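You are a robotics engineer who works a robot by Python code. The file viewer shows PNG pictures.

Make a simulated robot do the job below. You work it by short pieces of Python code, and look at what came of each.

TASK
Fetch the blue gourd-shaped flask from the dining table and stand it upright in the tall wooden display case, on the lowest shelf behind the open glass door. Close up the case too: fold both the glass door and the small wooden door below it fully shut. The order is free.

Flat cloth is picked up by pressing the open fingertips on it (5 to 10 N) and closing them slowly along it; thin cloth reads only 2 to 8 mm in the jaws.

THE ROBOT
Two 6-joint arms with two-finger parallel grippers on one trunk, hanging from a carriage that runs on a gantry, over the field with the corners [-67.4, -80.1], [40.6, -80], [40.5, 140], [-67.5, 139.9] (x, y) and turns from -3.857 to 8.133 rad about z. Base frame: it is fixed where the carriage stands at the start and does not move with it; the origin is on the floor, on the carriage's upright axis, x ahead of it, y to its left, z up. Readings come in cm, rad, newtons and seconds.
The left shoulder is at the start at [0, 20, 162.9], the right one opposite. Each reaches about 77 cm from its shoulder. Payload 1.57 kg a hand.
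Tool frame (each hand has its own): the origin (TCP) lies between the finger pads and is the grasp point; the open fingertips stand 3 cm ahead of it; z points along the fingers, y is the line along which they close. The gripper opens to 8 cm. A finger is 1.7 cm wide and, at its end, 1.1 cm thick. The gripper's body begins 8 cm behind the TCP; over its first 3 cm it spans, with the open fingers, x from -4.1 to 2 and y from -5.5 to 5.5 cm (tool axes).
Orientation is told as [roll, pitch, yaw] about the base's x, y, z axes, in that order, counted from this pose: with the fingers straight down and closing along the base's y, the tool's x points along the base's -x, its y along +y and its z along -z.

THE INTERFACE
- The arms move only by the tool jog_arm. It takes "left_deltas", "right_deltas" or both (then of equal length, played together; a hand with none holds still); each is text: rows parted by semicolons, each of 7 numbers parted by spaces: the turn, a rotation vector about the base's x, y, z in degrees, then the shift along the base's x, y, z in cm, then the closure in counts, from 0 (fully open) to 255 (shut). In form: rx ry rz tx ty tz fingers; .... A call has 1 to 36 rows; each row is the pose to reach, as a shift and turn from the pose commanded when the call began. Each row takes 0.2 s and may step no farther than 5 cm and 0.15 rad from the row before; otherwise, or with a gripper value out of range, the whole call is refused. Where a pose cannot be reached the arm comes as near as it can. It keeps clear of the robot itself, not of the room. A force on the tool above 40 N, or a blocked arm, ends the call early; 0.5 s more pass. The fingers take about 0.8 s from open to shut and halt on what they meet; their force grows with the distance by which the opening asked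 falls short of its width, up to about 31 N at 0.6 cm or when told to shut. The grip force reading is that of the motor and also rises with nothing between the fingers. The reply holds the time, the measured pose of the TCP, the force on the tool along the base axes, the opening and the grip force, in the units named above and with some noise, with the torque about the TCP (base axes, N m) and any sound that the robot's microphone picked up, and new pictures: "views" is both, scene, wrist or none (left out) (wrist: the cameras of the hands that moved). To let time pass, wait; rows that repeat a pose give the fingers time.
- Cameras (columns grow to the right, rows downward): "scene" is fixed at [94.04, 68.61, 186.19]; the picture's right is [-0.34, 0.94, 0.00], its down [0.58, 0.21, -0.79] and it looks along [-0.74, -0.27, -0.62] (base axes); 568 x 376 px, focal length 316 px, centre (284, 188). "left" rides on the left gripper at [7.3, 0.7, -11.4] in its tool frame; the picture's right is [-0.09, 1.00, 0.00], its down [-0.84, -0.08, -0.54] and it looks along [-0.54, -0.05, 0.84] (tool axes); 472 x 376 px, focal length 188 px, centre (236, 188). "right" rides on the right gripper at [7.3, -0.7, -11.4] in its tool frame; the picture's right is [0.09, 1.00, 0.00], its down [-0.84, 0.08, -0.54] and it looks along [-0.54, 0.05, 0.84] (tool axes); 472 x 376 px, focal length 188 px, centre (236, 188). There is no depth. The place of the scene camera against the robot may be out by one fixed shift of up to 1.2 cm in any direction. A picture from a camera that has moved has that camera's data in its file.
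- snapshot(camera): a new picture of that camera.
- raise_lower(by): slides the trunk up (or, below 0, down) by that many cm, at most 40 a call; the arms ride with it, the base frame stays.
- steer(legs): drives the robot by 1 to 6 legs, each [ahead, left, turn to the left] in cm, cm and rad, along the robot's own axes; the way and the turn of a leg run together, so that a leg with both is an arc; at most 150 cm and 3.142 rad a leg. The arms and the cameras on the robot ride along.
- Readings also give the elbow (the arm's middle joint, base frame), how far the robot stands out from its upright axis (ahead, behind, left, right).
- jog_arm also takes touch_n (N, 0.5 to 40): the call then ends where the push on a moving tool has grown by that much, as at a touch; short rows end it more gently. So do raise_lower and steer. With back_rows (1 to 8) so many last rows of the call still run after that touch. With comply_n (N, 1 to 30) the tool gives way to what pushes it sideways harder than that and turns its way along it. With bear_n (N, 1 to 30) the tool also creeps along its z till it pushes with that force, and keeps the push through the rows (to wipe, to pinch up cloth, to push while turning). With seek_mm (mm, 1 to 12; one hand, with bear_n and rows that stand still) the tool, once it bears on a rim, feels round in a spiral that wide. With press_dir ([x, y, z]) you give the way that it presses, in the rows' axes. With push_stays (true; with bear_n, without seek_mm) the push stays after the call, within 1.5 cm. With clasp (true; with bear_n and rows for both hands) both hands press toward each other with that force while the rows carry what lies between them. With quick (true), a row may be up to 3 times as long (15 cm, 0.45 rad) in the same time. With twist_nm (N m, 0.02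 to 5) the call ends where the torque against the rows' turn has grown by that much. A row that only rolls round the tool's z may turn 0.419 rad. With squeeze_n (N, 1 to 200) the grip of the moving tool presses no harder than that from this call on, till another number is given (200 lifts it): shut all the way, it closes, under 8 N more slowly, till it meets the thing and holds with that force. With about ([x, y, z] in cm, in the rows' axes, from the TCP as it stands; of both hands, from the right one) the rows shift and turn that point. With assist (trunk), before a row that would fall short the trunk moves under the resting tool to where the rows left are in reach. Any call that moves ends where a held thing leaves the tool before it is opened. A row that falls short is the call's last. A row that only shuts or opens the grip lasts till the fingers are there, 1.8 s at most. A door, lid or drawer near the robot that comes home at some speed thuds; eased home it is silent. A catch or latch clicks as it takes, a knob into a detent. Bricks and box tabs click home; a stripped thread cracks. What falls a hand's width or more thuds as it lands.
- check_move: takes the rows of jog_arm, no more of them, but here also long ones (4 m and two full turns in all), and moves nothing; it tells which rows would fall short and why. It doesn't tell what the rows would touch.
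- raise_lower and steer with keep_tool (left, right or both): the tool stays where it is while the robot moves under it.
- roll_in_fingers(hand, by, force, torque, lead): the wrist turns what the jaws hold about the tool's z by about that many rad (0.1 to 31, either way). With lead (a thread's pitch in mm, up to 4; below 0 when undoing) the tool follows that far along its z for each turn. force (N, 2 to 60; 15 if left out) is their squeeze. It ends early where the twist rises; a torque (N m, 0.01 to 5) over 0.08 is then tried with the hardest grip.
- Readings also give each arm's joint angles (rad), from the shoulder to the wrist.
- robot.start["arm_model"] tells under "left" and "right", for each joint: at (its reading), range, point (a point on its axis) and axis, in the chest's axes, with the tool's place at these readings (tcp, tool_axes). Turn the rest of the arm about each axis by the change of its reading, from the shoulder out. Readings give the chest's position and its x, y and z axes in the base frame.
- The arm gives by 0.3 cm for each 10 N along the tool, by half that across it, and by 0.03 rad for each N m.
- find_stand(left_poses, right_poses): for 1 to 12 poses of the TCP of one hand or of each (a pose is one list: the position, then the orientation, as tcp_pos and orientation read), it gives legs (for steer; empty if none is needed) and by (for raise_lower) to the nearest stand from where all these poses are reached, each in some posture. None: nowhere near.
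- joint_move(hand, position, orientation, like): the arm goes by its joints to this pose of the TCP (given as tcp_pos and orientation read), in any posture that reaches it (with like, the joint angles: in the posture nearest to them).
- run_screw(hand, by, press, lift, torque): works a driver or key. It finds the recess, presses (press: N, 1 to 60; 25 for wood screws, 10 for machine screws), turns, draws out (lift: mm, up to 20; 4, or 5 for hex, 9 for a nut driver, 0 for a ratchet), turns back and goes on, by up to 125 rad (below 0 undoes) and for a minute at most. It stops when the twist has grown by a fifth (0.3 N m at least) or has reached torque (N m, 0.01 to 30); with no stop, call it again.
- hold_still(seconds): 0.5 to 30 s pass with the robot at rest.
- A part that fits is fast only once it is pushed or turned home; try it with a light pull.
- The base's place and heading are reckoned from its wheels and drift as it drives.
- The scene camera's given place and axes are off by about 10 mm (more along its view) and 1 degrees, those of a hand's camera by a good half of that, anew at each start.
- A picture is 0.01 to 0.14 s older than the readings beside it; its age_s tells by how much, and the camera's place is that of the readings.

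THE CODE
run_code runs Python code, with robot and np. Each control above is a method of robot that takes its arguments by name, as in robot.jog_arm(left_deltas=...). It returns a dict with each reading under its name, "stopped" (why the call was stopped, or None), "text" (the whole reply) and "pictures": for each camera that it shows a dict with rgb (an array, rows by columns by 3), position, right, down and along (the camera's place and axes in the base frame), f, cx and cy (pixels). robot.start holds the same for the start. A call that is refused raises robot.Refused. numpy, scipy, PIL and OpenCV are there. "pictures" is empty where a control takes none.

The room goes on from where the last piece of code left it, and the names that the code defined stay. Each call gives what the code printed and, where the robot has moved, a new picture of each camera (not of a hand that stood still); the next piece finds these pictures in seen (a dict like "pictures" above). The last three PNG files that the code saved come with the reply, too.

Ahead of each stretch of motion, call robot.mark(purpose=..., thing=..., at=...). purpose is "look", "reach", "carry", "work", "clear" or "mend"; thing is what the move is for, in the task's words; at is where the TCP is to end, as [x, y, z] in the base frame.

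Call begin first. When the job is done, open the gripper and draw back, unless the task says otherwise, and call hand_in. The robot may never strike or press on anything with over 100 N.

Request:
begin()

```text
The code runs in /workdir/runs/start0.
time_s: 0.0
left_tcp_pos: [22.9, 19.94, 100.0]
left_orientation: [0.0, -0.5, -0.001]
left_wrist_force: [-0.2, -0.4, -0.6]
left_moment: [-0.01, 0.04, 0.0]
left_opening: 8.0
left_finger_force: 0.1
left_joint angles: [0.0, -0.353, 0.0, 1.452, 0.0, -0.6, 0.0]
left_elbow: [-7.42, 19.97, 133.48]
right_tcp_pos: [27.3, 3.11, 100.0]
right_orientation: [-0.001, 0.0, 0.002]
right_wrist_force: [-0.1, 0.1, -0.1]
right_moment: [0.0, -0.01, -0.03]
right_opening: 8.01
right_finger_force: 0.0
right_joint angles: [-0.705, 0.543, 0.0, 0.417, 0.0, -0.96, 0.705]
right_elbow: [13.97, -7.89, 138.59]
trunk travel left (down, up): [-62.9, 0.7]
robot x, y, heading: [0.01, -0.28, 0.0]
stands out: [32.4, 13.3, 26.3, 28.9]
chest position: [0.05, -0.02, 163.03]
chest axes: [[1.0, 0.0, 0.0], [0.0, 1.0, 0.0], [0.0, 0.0, 1.0]]
at 0 s; pictures: scene, right, left
```

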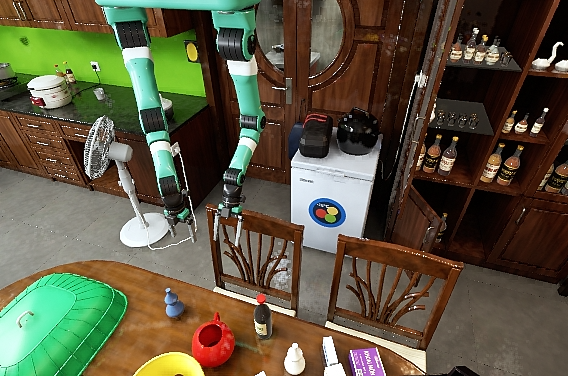

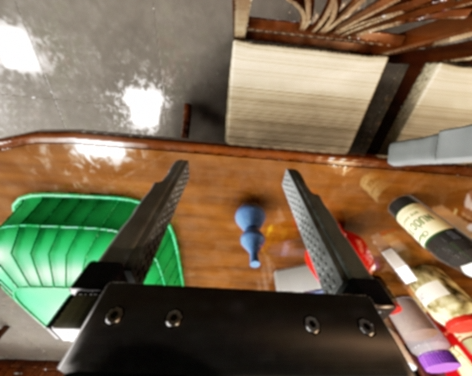

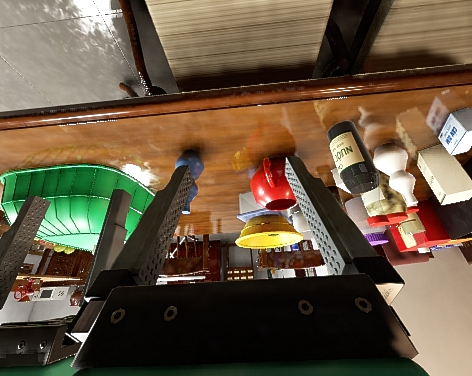

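```python
import numpy as np, json
from PIL import Image
s=robot.start
for k,v in s.items():
    if k not in('pictures','text'): print(k, v)
for k,p in s['pictures'].items():
    print(k,{a:b for a,b in p.items() if a!='rgb'})
def up(p,name,box=None,sc=3):
    im=Image.fromarray(p['rgb'] if isinstance(p,dict) else p)
    if box: im=im.crop(box)
    im=im.resize((int(im.width*sc),int(im.height*sc)),Image.LANCZOS); im.save(name)
P0=s['pictures']
up(P0['scene'],'a.png',sc=3)
up(P0['scene'],'b.png',(370,0,568,300),sc=5)
up(P0['right'],'c.png',sc=3)
```

```text
stopped None
time_s 0.0
left_tcp_pos [22.9, 19.94, 100.0]
left_orientation [0.0, -0.5, -0.001]
left_wrist_force [-0.2, -0.4, -0.6]
left_moment [-0.01, 0.04, 0.0]
left_opening 8.0
left_finger_force 0.1
left_joint angles [0.0, -0.353, 0.0, 1.452, 0.0, -0.6, 0.0]
left_elbow [-7.42, 19.97, 133.48]
right_tcp_pos [27.3, 3.11, 100.0]
right_orientation [-0.001, 0.0, 0.002]
right_wrist_force [-0.1, 0.1, -0.1]
right_moment [0.0, -0.01, -0.03]
right_opening 8.01
right_finger_force 0.0
right_joint angles [-0.705, 0.543, 0.0, 0.417, 0.0, -0.96, 0.705]
right_elbow [13.97, -7.89, 138.59]
trunk travel left (down, up) [-62.9, 0.7]
robot x, y, heading [0.01, -0.28, 0.0]
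stands out [32.4, 13.3, 26.3, 28.9]
chest position [0.05, -0.02, 163.03]
chest axes [[1.0, 0.0, 0.0], [0.0, 1.0, 0.0], [0.0, 0.0, 1.0]]
arm_model {'left': {'at': [0.0, -0.35186, 0.0, 1.45176, 0.0, -0.59987, -0.00017], 'range': [[-1.8675, 1.8675], [-1.15192, 2.16421], [0.0, 0.0], [0.03491, 2.56563], [-2.86234, 2.86234], [-0.95993, 2.00713], [-3.00197, 3.00197]], 'point': [[0.0, 19.96, 9.52], [0.0, 19.96, 0.0], [-3.13, 19.96, -8.53], [-7.3, 19.96, -29.58], [-2.11, 19.96, -35.98], [12.13, 19.96, -43.23], [15.49, 19.96, -49.37]], 'axis': [[0.0, 0.0, 1.0], [0.0001, -1.0, 0.0], [0.0, 0.0, 0.0], [0.0001, -1.0, 0.0], [-0.8912, 0.0, 0.4537], [0.0001, -1.0, 0.0], [-0.4794, 0.0, 0.8776]], 'slides': [False, False, False, False, False, False, False], 'tcp': [22.92, 19.96, -62.98], 'tool_axes': [[-0.8776, 0.0001, -0.4794], [0.0001, 1.0, 0.0001], [0.4794, 0.0, -0.8776]]}, 'right': {'at': [-0.70441, 0.54245, 0.0, 0.41748, 0.0, -0.95993, 0.70441], 'range': [[-1.8675, 1.8675], [-1.15192, 2.16421], [0.0, 0.0], [0.03491, 2.56563], [-2.86234, 2.86234], [-0.95993, 2.00713], [-3.00197, 3.00197]], 'point': [[0.0, -19.96, 9.52], [0.0, -19.96, 0.0], [3.57, -16.92, -7.78], [14.1, -7.98, -24.21], [17.33, -5.23, -31.27], [27.31, 3.26, -40.44], [27.31, 3.26, -47.44]], 'axis': [[0.0, 0.0, -1.0], [0.6477, -0.7619, 0.0], [0.0, 0.0, 0.0], [0.6477, -0.7619, 0.0], [0.6242, 0.5305, -0.5735], [0.6477, -0.7619, 0.0], [0.0, 0.0, -1.0]], 'slides': [False, False, False, False, False, False, False], 'tcp': [27.31, 3.26, -62.94], 'tool_axes': [[-1.0, -0.0001, 0.0], [-0.0001, 1.0, 0.0], [0.0, 0.0, -1.0]]}}
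scene {'position': array([ 94.04,  68.61, 186.19]), 'right': array([-0.3425,  0.9395,  0.    ]), 'down': array([ 0.5809,  0.2118, -0.7859]), 'along': array([-0.7384, -0.2692, -0.6183]), 'f': 316.1, 'cx': 284.0, 'cy': 188.0, 'age_s': 0.09}
right {'position': array([ 20.  ,   2.49, 111.24]), 'right': array([-9.160e-02,  9.957e-01, -2.000e-04]), 'down': array([0.8366, 0.0771, 0.5423]), 'along': array([ 0.54  ,  0.0495, -0.8402]), 'f': 188.1, 'cx': 236.0, 'cy': 188.0, 'age_s': 0.034}
left {'position': array([ 11.06,  20.64, 106.66]), 'right': array([0.0823, 0.9955, 0.0457]), 'down': array([ 0.4741, -0.0795,  0.8769]), 'along': array([ 0.8767, -0.0504, -0.4784]), 'f': 188.1, 'cx': 236.0, 'cy': 188.0, 'age_s': 0.028}
at 0 s; pictures: a.png, b.png, c.png
```

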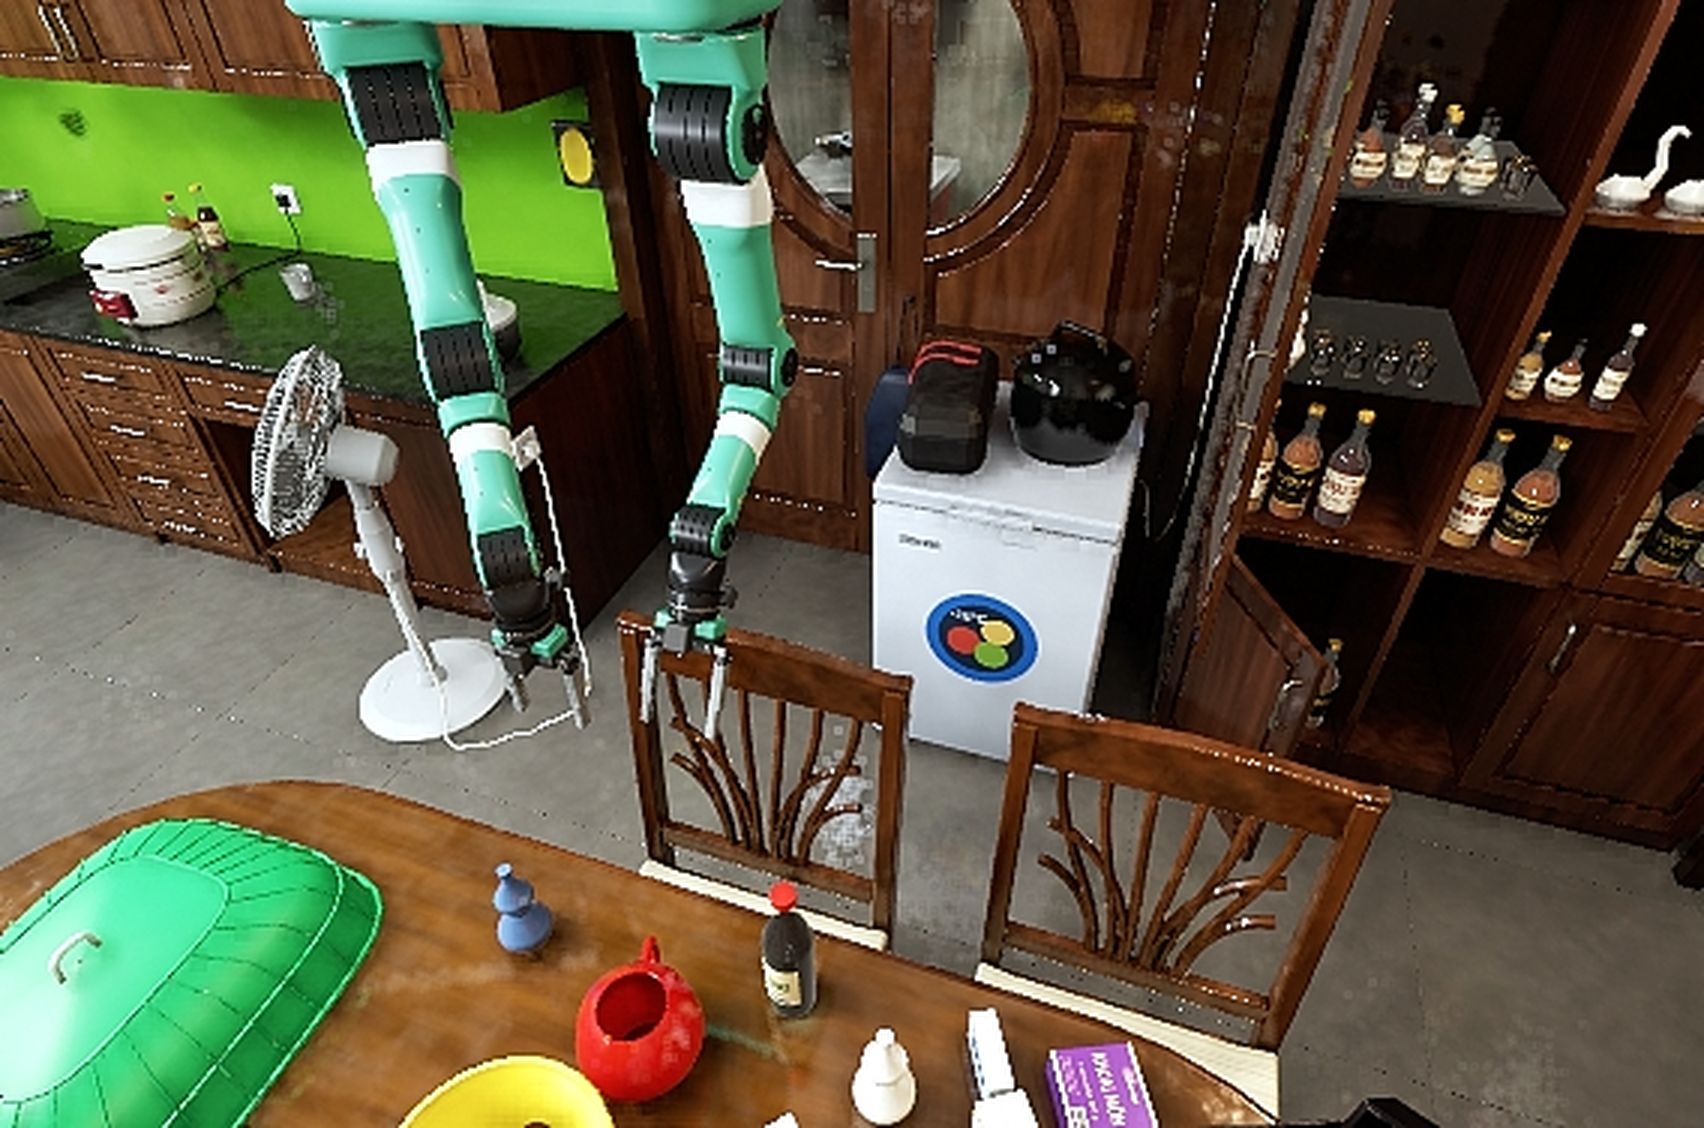

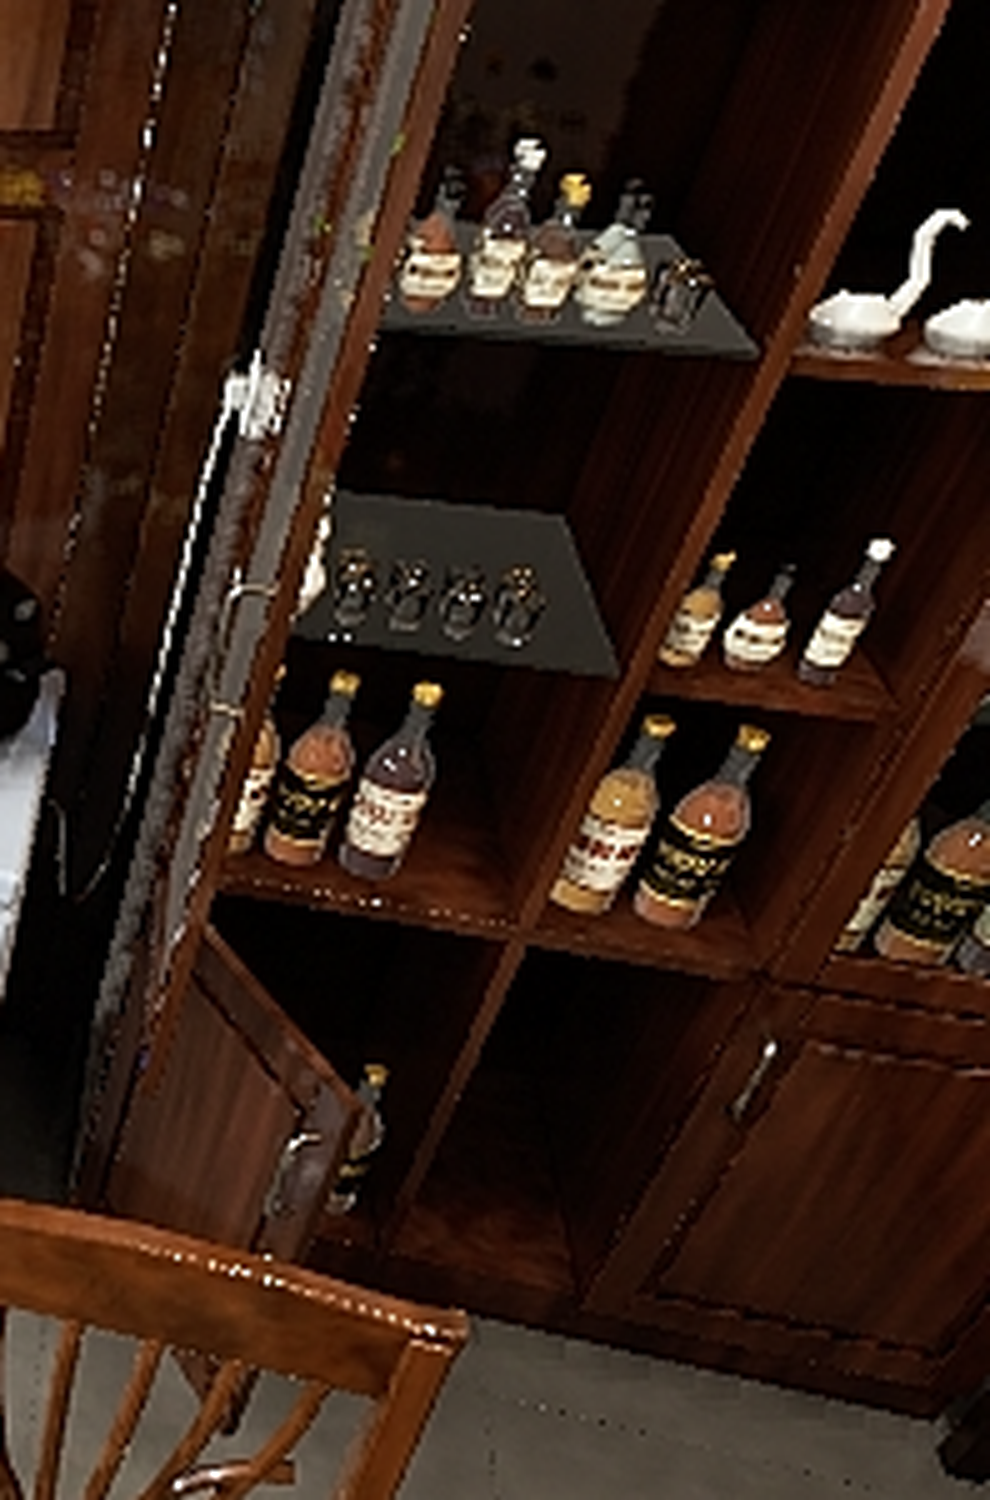

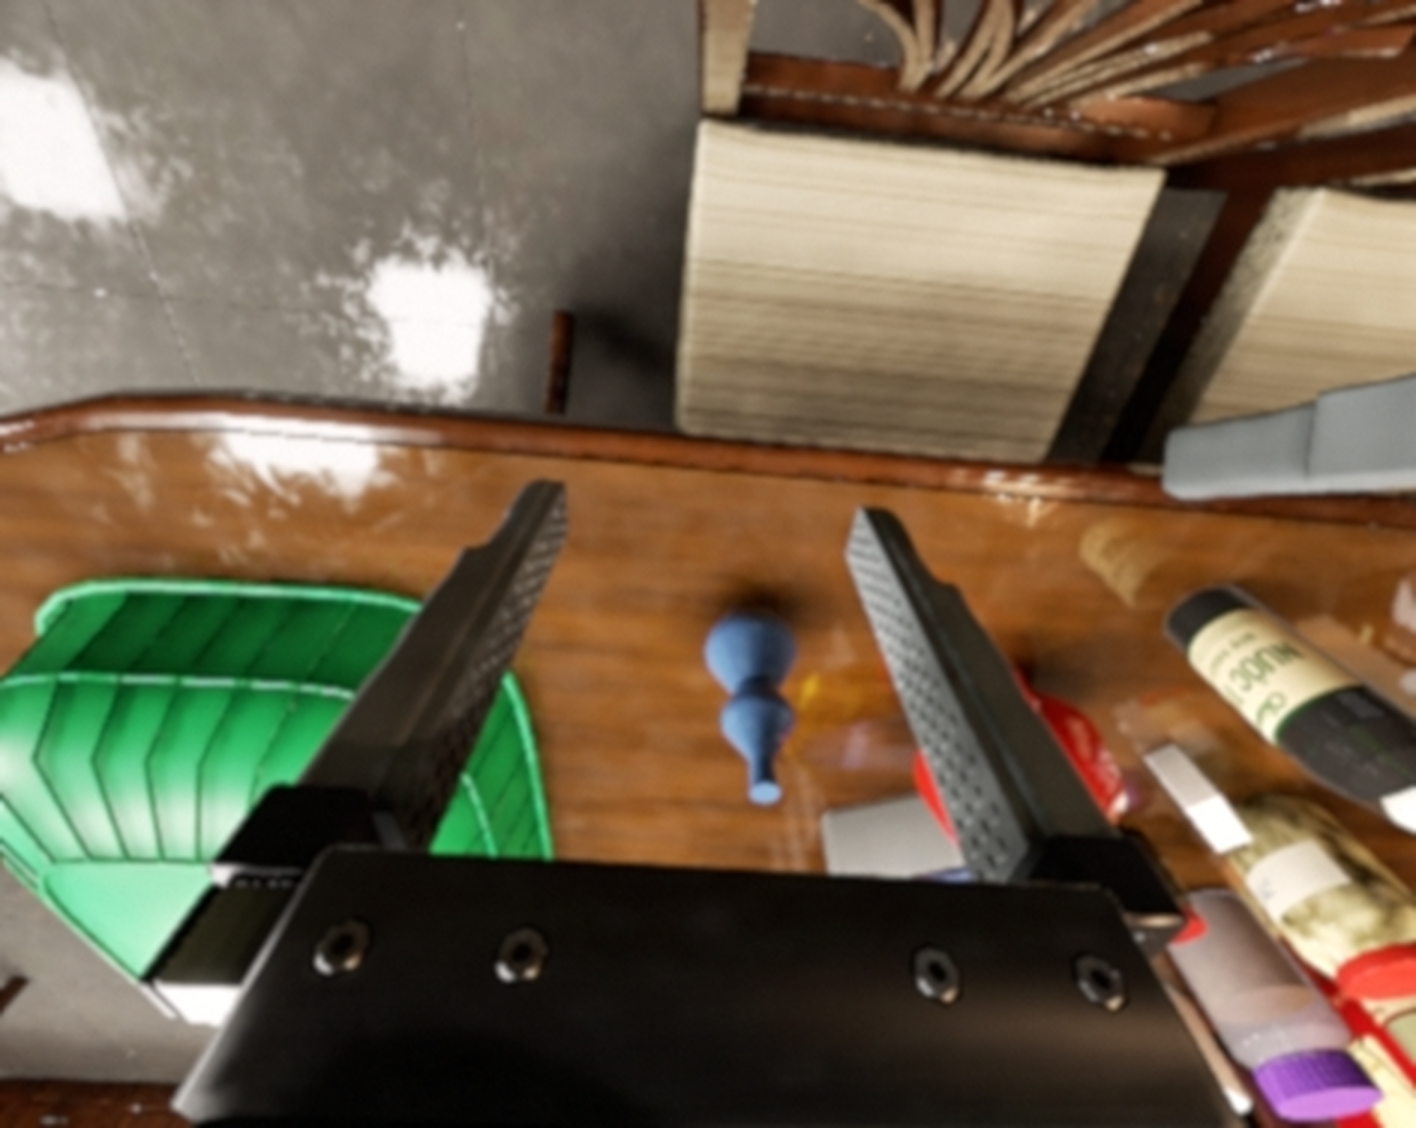

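```python
from PIL import ImageDraw
def ray(p,u,v):
    d=p['along']+p['right']*(u-p['cx'])/p['f']+p['down']*(v-p['cy'])/p['f']
    return np.array(p['position'],float),d/np.linalg.norm(d)
def tri(*obs):
    A=np.zeros((3,3));b=np.zeros(3);rs=[]
    for p,u,v in obs:
        o,d=ray(p,u,v);M=np.eye(3)-np.outer(d,d);A+=M;b+=M@o;rs.append((o,M))
    X=np.linalg.solve(A,b)
    return X.round(2),[round(float(np.linalg.norm(M@(X-o))),2) for o,M in rs]
def onplane(p,u,v,ax,val):
    o,d=ray(p,u,v);t=(val-o[ax])/d[ax];return (o+t*d).round(2)
def proj(p,X):
    r=np.array(X,float)-p['position'];z=r@p['along']
    return np.array([p['cx']+p['f']*(r@p['right'])/z,p['cy']+p['f']*(r@p['down'])/z])
def grid(p,name,box,sc=8,step=10,gam=1.0,pts=None):
    a=p['rgb'] if isinstance(p,dict) else p
    a=(255*(np.clip(a,0,255)/255.)**gam).astype(np.uint8)
    im=Image.fromarray(a).crop(box); im=im.resize((im.width*sc,im.height*sc),Image.BICUBIC)
    d=ImageDraw.Draw(im)
    for x in range((box[0]+step-1)//step*step,box[2],step):
        X=(x-box[0])*sc; d.line([(X,0),(X,10)],fill=(255,255,0)); d.text((X+2,10),str(x),fill=(255,255,0))
        for y in range((box[1]+step-1)//step*step,box[3],step):
            Y=(y-box[1])*sc; d.line([(X-2,Y),(X+2,Y)],fill=(0,255,255)); d.line([(X,Y-2),(X,Y+2)],fill=(0,255,255))
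    for y in range((box[1]+step-1)//step*step,box[3],step):
        Y=(y-box[1])*sc; d.line([(0,Y),(10,Y)],fill=(255,255,0)); d.text((12,Y-5),str(y),fill=(255,255,0))
    if pts is not None:
        for (u,v) in pts:
            X=(u-box[0])*sc;Y=(v-box[1])*sc; d.ellipse([X-3,Y-3,X+3,Y+3],outline=(255,0,255))
    im.save(name)
def avg(cam,n=5):
    ps=[robot.snapshot(camera=cam)['pictures'][cam] for i in range(n)]
    p=dict(ps[-1]); p['rgb']=np.mean([q['rgb'] for q in ps],0).round().astype(np.uint8); return p
S0=avg('scene',6);R0=avg('right',3);L0=avg('left',3)
grid(S0,'a.png',(145,275,235,376),10)
grid(R0,'b.png',(215,185,295,285),10)
grid(L0,'c.png',(150,130,230,230),10)
```

```text
at 0 s; pictures: a.png, b.png, c.png
```

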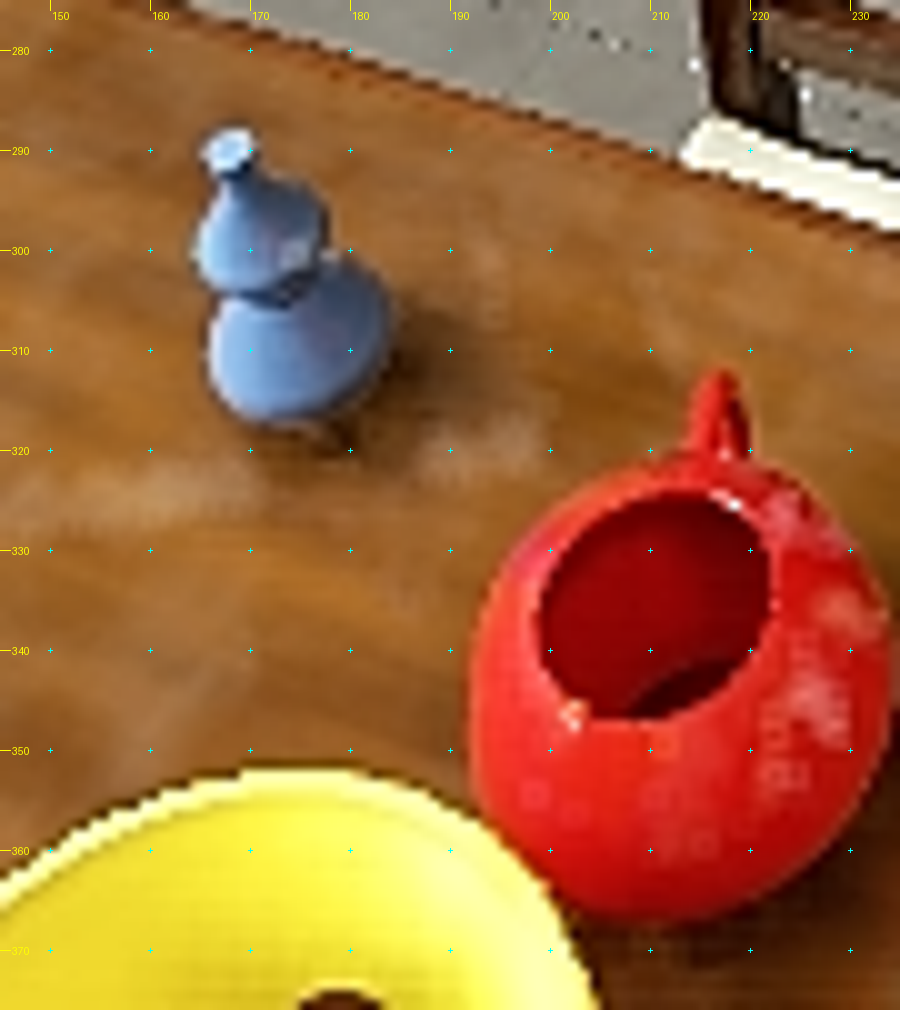

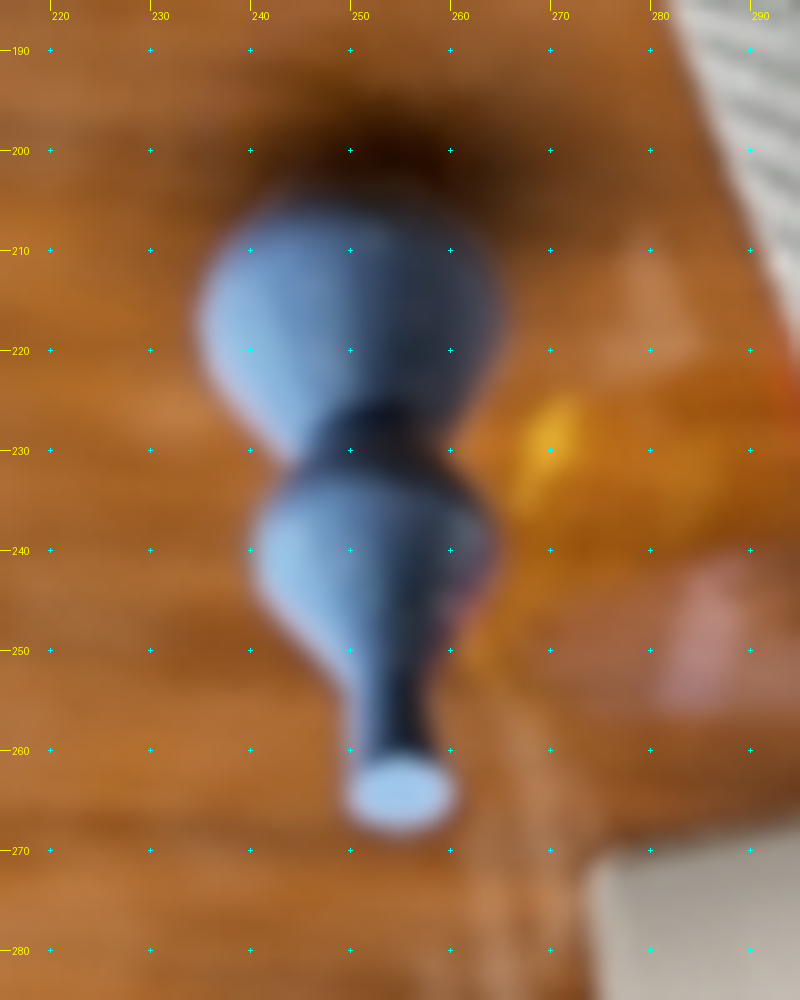

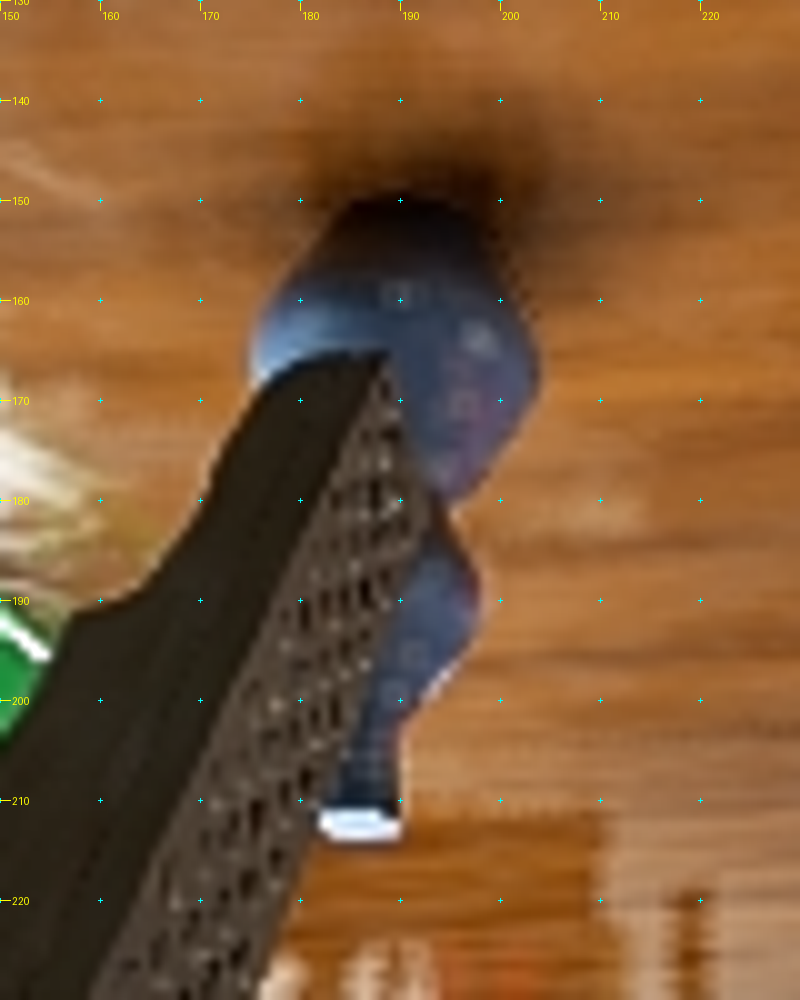

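```python
print('top',tri((S0,167.8,290),(R0,255,264.3),(L0,186,212.3)), tri((R0,255,264.3),(L0,186,212.3)))
print('bulb',tri((S0,174.8,308.8),(R0,250,217.5),(L0,189.5,166)), tri((R0,250,217.5),(L0,189.5,166)))
print('bulb2',tri((S0,171.2,298.7),(R0,252.3,240)))
grid(S0,'a.png',(375,130,515,290),8,gam=0.6)
grid(S0,'b.png',(390,0,530,140),8,gam=0.6)
grid(S0,'c.png',(440,130,568,310),7,gam=0.6)
```

```text
top (array([47.61,  8.3 , 91.37]), [0.76, 0.16, 0.68]) (array([46.74,  8.03, 92.07]), [0.1, 0.1])
bulb (array([47.7 ,  8.18, 79.43]), [0.73, 0.21, 0.68]) (array([46.91,  7.92, 80.37]), [0.21, 0.21])
bulb2 (array([47.8 ,  8.61, 85.81]), [0.42, 0.42])
at 0 s; pictures: a.png, b.png, c.png
```

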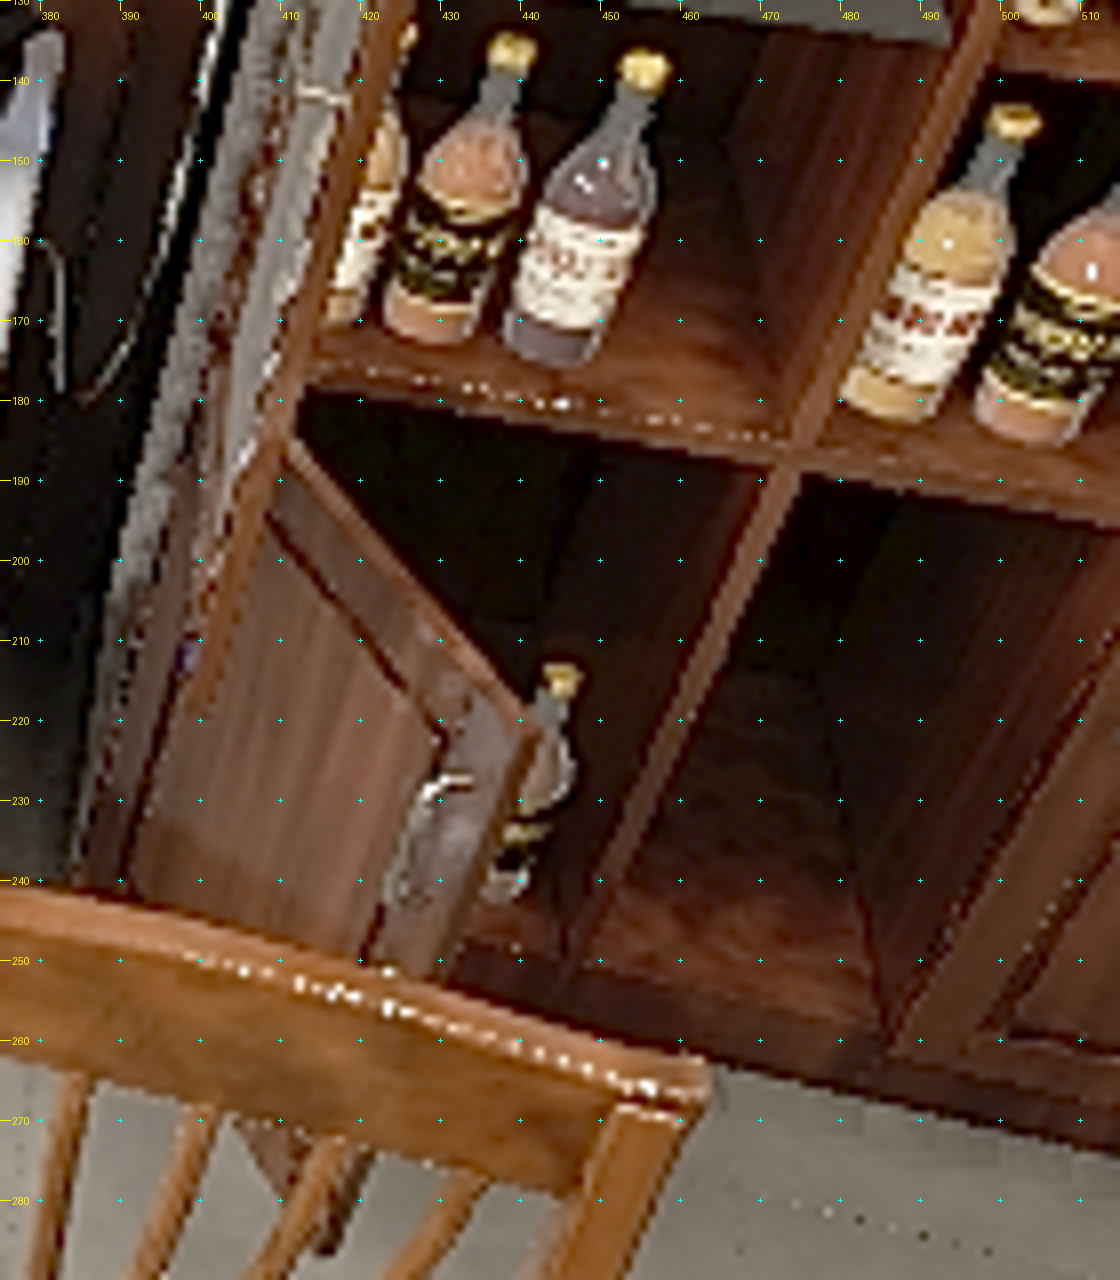

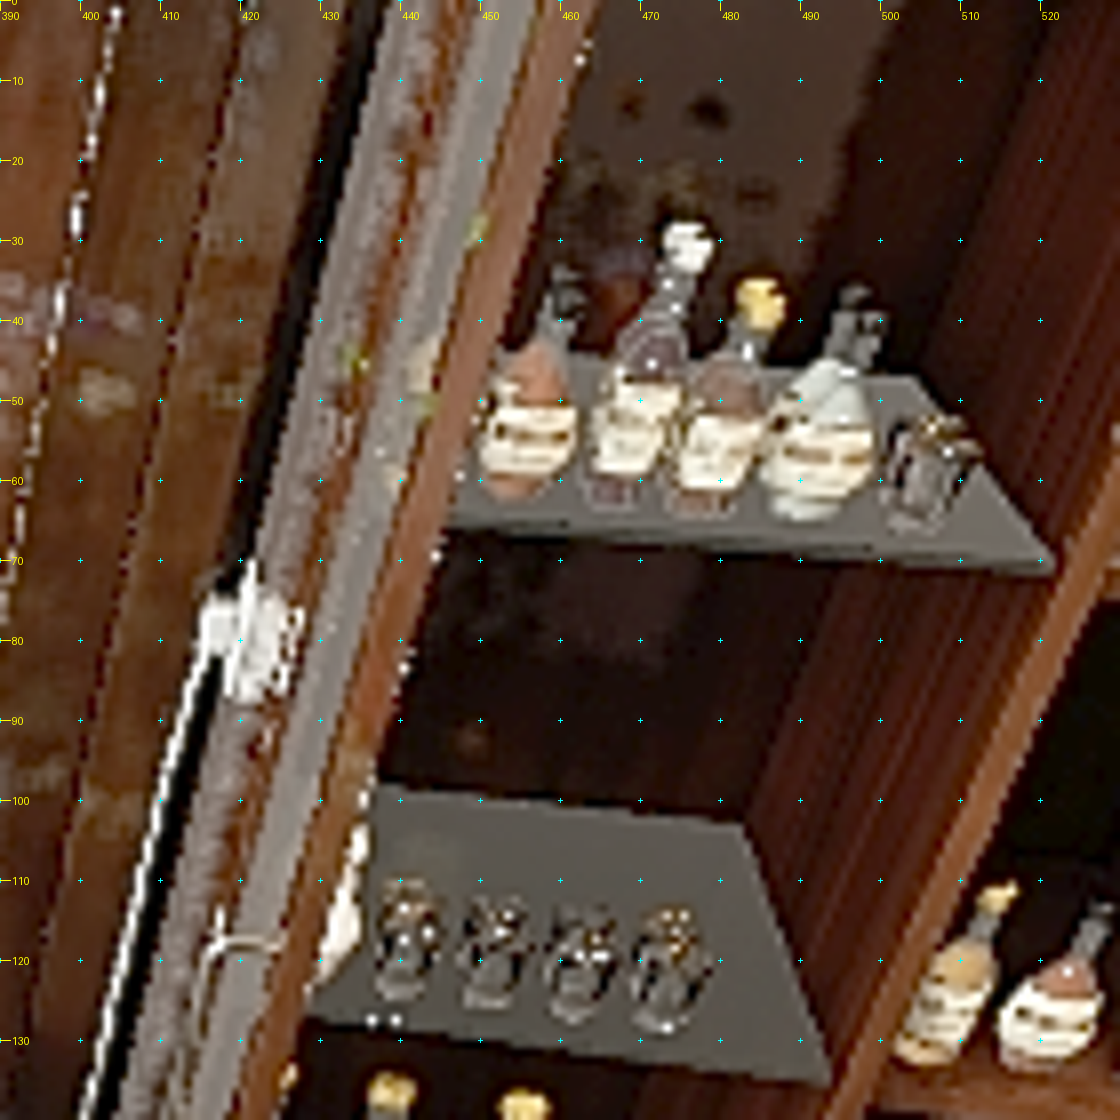

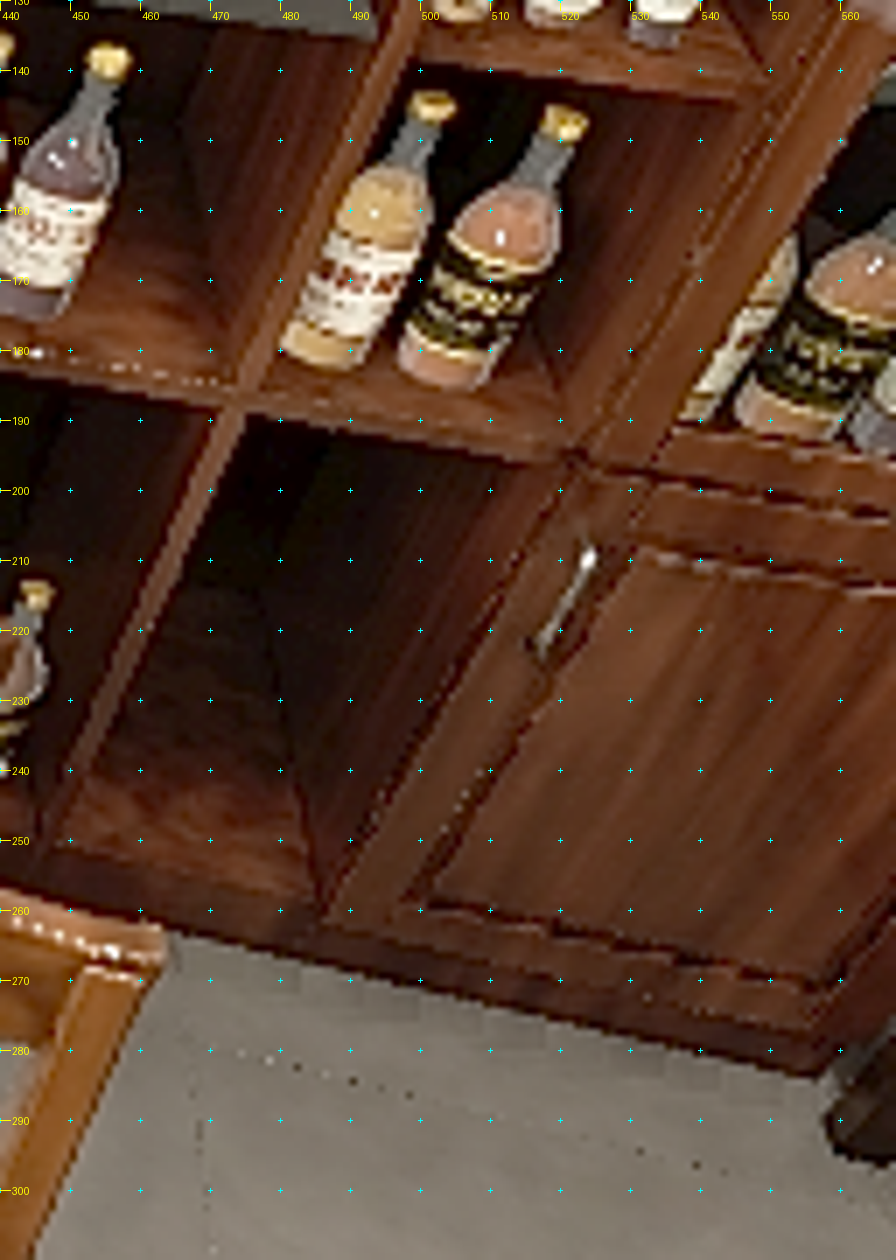

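```python
a=onplane(S0,464,262.5,2,0);b=onplane(S0,557,284,2,0);print(a,b)
xf=(a[0]+b[0])/2
for n,(u,v) in dict(shelfL=(414,175),shelfR=(473,185.5),lowhinge=(410.5,185),glass1R=(493.5,135.5),glass1L=(428,127),glass2R=(522,71),divbot=(445,252),rdoor_tl=(521,196),rdoor_bl=(486,261),rdoor_br=(555,277),hnd=(524,209),hnd2=(517,222)).items():
    print(n,onplane(S0,u,v,0,xf))
for z in (55,60,65,70,75):
    print('lowdoor tip',z,onplane(S0,441,221,2,z))
for z in (5,8,10): print('lowdoor bottom',z,onplane(S0,416,286.5,2,z))
grid(S0,'a.png',(195,190,480,376),4,gam=0.7)
grid(S0,'b.png',(280,90,440,270),6,gam=0.6)
```

```text
[-90.53 141.76   0.  ] [-92.32 200.39   0.  ]
shelfL [-91.42  90.88  65.86]
shelfR [-91.42 125.53  66.42]
lowhinge [-91.42  90.67  57.59]
glass1R [-91.42 124.2  101.  ]
glass1L [-91.42  90.34 100.21]
glass2R [-91.42 123.7  136.06]
divbot [-91.42 127.43   4.88]
rdoor_tl [-91.42 151.94  65.47]
rdoor_bl [-91.42 154.25   5.98]
rdoor_br [-91.42 195.86   6.9 ]
hnd [-91.42 157.14  56.63]
hnd2 [-91.42 157.73  45.78]
lowdoor tip 55 [-64.78 109.73  55.  ]
lowdoor tip 60 [-58.73 108.17  60.  ]
lowdoor tip 65 [-52.68 106.6   65.  ]
lowdoor tip 70 [-46.62 105.03  70.  ]
lowdoor tip 75 [-40.57 103.47  75.  ]
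lowdoor bottom 5 [-52.98 108.31   5.  ]
lowdoor bottom 8 [-50.55 107.65   8.  ]
lowdoor bottom 10 [-48.92 107.21  10.  ]
at 0 s; pictures: a.png, b.png
```

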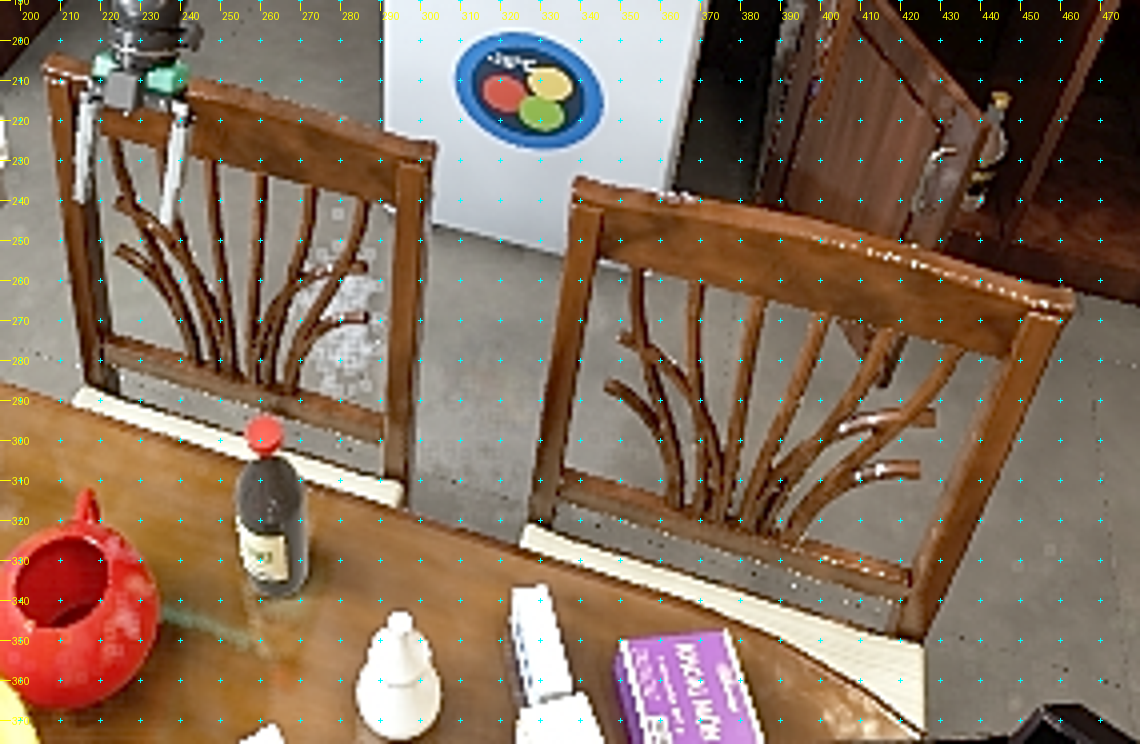

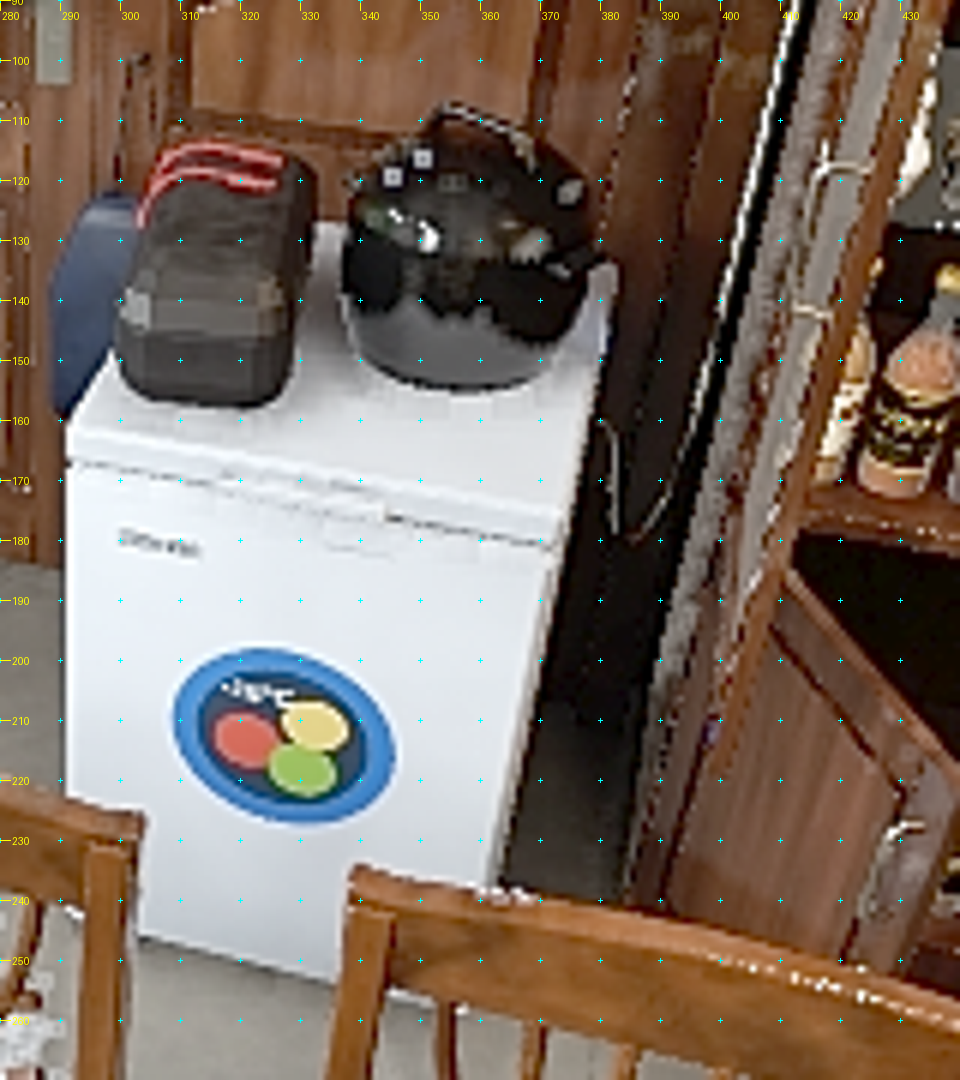

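```python
grid(R0,'a.png',(200,0,472,170),4,gam=0.8)
grid(L0,'b.png',(100,0,472,130),3,gam=0.8)
print('seat corner',tri((S0,211,289.5),(R0,233.5,40)), tri((S0,292,315),(R0,388,57)))
for z in (90,95,100,105):
    print(z,[onplane(S0,u,v,2,z) for u,v in [(205,206),(302,226),(339,235),(462,263)]])
for z in (45,48): print('seat',z,[onplane(S0,u,v,2,z) for u,v in [(214,287),(293,311),(325,322),(425,352)]])
for z in (75,76,77): print('table',z,[onplane(S0,u,v,2,z) for u,v in [(160,275),(200,287),(290,317),(380,345)]],[onplane(R0,u,v,2,z) for u,v in [(100,133),(236,146),(380,157)]])
print('bottles',[onplane(S0,u,v,2,66) for u,v in [(415.5,167),(428.5,169.5),(443.5,172.5)]])
print('glassdoor bottom tip',onplane(S0,398.5,218,2,66))
print('freezer',[onplane(S0,u,v,2,0) for u,v in [(303,246),(356,258)]])
print('back corner',onplane(S0,466,143,2,66), onplane(S0,483,103,2,101))
```

```text
seat corner (array([14.58,  0.18, 41.77]), [1.39, 1.39]) (array([14.92, 44.95, 45.07]), [1.48, 1.48])
90 [array([ 4.14, -2.76, 90.  ]), array([ 1.18, 42.94, 90.  ]), array([ 0.93, 58.9 , 90.  ]), array([ -0.8 , 105.67,  90.  ])]
95 [array([ 8.81,  0.95, 95.  ]), array([ 6.01, 44.27, 95.  ]), array([ 5.77, 59.4 , 95.  ]), array([  4.13, 103.75,  95.  ])]
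100 [array([ 13.48,   4.66, 100.  ]), array([ 10.84,  45.61, 100.  ]), array([ 10.61,  59.91, 100.  ]), array([  9.06, 101.82, 100.  ])]
105 [array([ 18.16,   8.37, 105.  ]), array([ 15.66,  46.94, 105.  ]), array([ 15.45,  60.41, 105.  ]), array([ 13.99,  99.89, 105.  ])]
seat 45 [array([15.54,  1.49, 45.  ]), array([14.27, 44.16, 45.  ]), array([14.42, 60.07, 45.  ]), array([ 12.88, 104.35,  45.  ])]
seat 48 [array([17.21,  2.92, 48.  ]), array([15.96, 44.68, 48.  ]), array([16.11, 60.25, 48.  ]), array([ 14.61, 103.6 ,  48.  ])]
table 75 [array([34.87, -8.59, 75.  ]), array([34.17, 10.4 , 75.  ]), array([33.91, 49.08, 75.  ]), array([32.98, 81.98, 75.  ])] [array([ 33.12, -22.66,  75.  ]), array([33.32,  3.71, 75.  ]), array([32.94, 33.64, 75.  ])]
table 76 [array([35.4 , -7.89, 76.  ]), array([34.71, 10.93, 76.  ]), array([34.45, 49.26, 76.  ]), array([33.53, 81.86, 76.  ])] [array([ 32.76, -21.96,  76.  ]), array([32.95,  3.67, 76.  ]), array([32.58, 32.78, 76.  ])]
table 77 [array([35.93, -7.2 , 77.  ]), array([35.25, 11.45, 77.  ]), array([34.99, 49.43, 77.  ]), array([34.08, 81.74, 77.  ])] [array([ 32.4 , -21.27,  77.  ]), array([32.58,  3.64, 77.  ]), array([32.23, 31.92, 77.  ])]
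bottles [array([-101.18,   91.45,   66.  ]), array([-101.05,   99.67,   66.  ]), array([-100.77,  108.93,   66.  ])]
glassdoor bottom tip [-46.    84.43  66.  ]
freezer [array([-65.26,  26.15,   0.  ]), array([-67.58,  66.66,   0.  ])]
back corner [-147.64  125.95   66.  ] [-138.36  124.15  101.  ]
at 0 s; pictures: a.png, b.png
```

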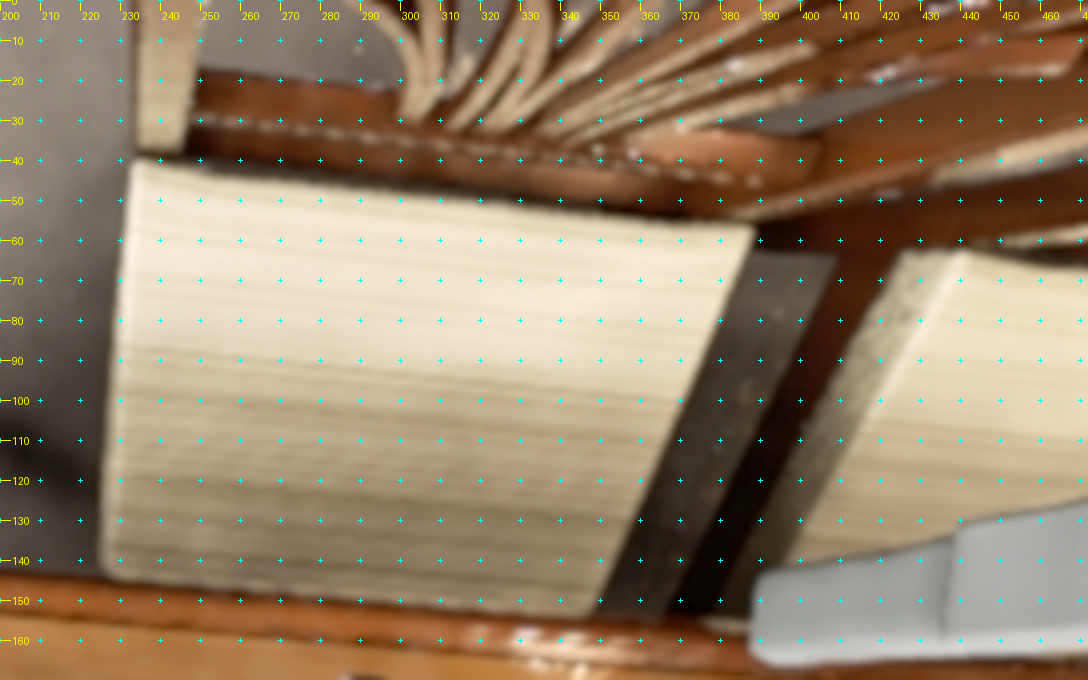

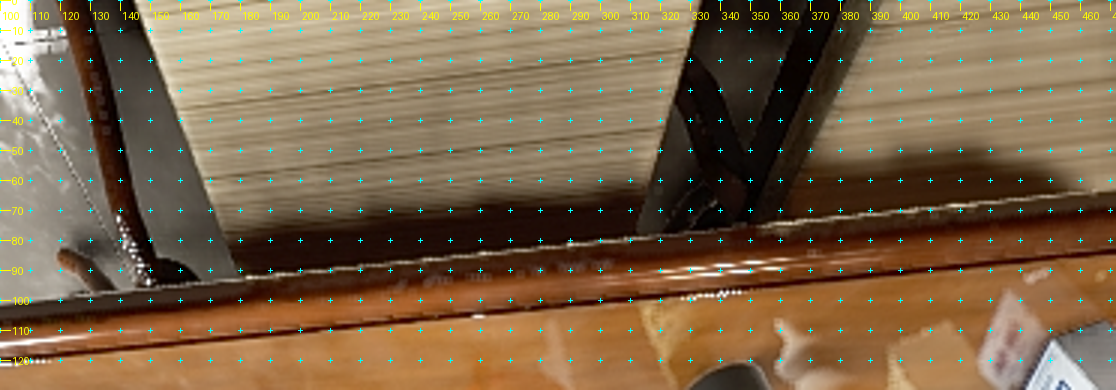

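```python
from scipy.spatial.transform import Rotation as Rot, Slerp
from scipy.optimize import least_squares
AM=robot.start['arm_model']
def fk_chest(h,q):
    m=AM[h];R=np.eye(3);t=np.zeros(3);pts=[]
    for i in range(7):
        ax=np.array(m['axis'][i],float);p=np.array(m['point'][i],float)
        pts.append(R@p+t)
        if np.linalg.norm(ax)<0.5: continue
        Ri=Rot.from_rotvec(ax/np.linalg.norm(ax)*(q[i]-m['at'][i])).as_matrix()
        t=R@(p-Ri@p)+t;R=R@Ri
    T=np.array(m['tool_axes']).T
    return R@np.array(m['tcp'])+t,R@T,np.array(pts)
def Rz(a): return Rot.from_euler('z',a).as_matrix()
def fk(h,q,st):
    p,R,pts=fk_chest(h,q);C=Rz(st[3]);c=np.array(st[:3])
    return C@p+c,C@R,pts@C.T+c
IDX=[0,1,3,4,5,6]
def ik(h,p,R,st,q0):
    rg=np.array(AM[h]['range'])[IDX];q0=np.array(q0,float)
    def f(x):
        q=np.zeros(7);q[IDX]=x;pp,RR,_=fk(h,q,st)
        return np.r_[pp-p,20*Rot.from_matrix(RR@R.T).as_rotvec(),0.01*(x-q0[IDX])]
    r=least_squares(f,np.clip(q0[IDX],rg[:,0]+1e-3,rg[:,1]-1e-3),bounds=(rg[:,0],rg[:,1]))
    q=np.zeros(7);q[IDX]=r.x;return q,float(np.linalg.norm(r.fun[:6]))
RD=np.diag([-1.,1,-1])
def o2R(o): return Rot.from_euler('xyz',o).as_matrix()@RD
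def R2o(R): return Rot.from_matrix(R@RD).as_euler('xyz')
def toolR(yaw,tilt,roll=0):  # degrees; tilt from straight down
    return Rz(np.radians(yaw))@Rot.from_euler('y',-np.radians(tilt)).as_matrix()@RD@Rz(np.radians(roll))
st0=[0.05,-0.02,163.03,0]
for h in('left','right'):
    p,R,pts=fk(h,s[h+'_joint angles'],st0);print(p.round(2),R2o(R).round(3),pts.round(1).tolist())
print(toolR(0,np.degrees(.5)).round(3))
pts=[]
for h in('left','right'):
    p=np.array(s[h+'_tcp_pos']);R=o2R(s[h+'_orientation'])
    for sg in(-1,1): pts.append(proj(S0,p+R@np.array([0,sg*4.55,3])))
print(np.round(pts,1))
grid(S0,'a.png',(150,170,260,260),10,pts=pts)
grid(S0,'b.png',(80,0,280,140),6,pts=[proj(S0,x) for h in('left','right') for x in fk(h,s[h+'_joint angles'],st0)[2]])
```

```text
[ 22.9   19.94 100.03] [-0.    -0.499  0.   ] [[0.0, 19.9, 172.6], [0.0, 19.9, 163.0], [-3.1, 19.9, 154.5], [-7.3, 19.9, 133.5], [-2.1, 19.9, 127.1], [12.1, 19.9, 119.8], [15.5, 19.9, 113.6]]
[ 27.36   3.27 100.1 ] [-0.  0.  0.] [[0.0, -20.0, 172.6], [0.0, -20.0, 163.0], [3.6, -16.9, 155.3], [14.2, -8.0, 138.8], [17.4, -5.2, 131.8], [27.4, 3.3, 122.6], [27.4, 3.3, 115.6]]
[[-0.878  0.     0.479]
 [ 0.     1.     0.   ]
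 [-0.479  0.    -0.878]]
[[215.6 235.2]
 [237.  241.4]
 [173.8 230.3]
 [194.  236.2]]
at 0 s; pictures: a.png, b.png
```

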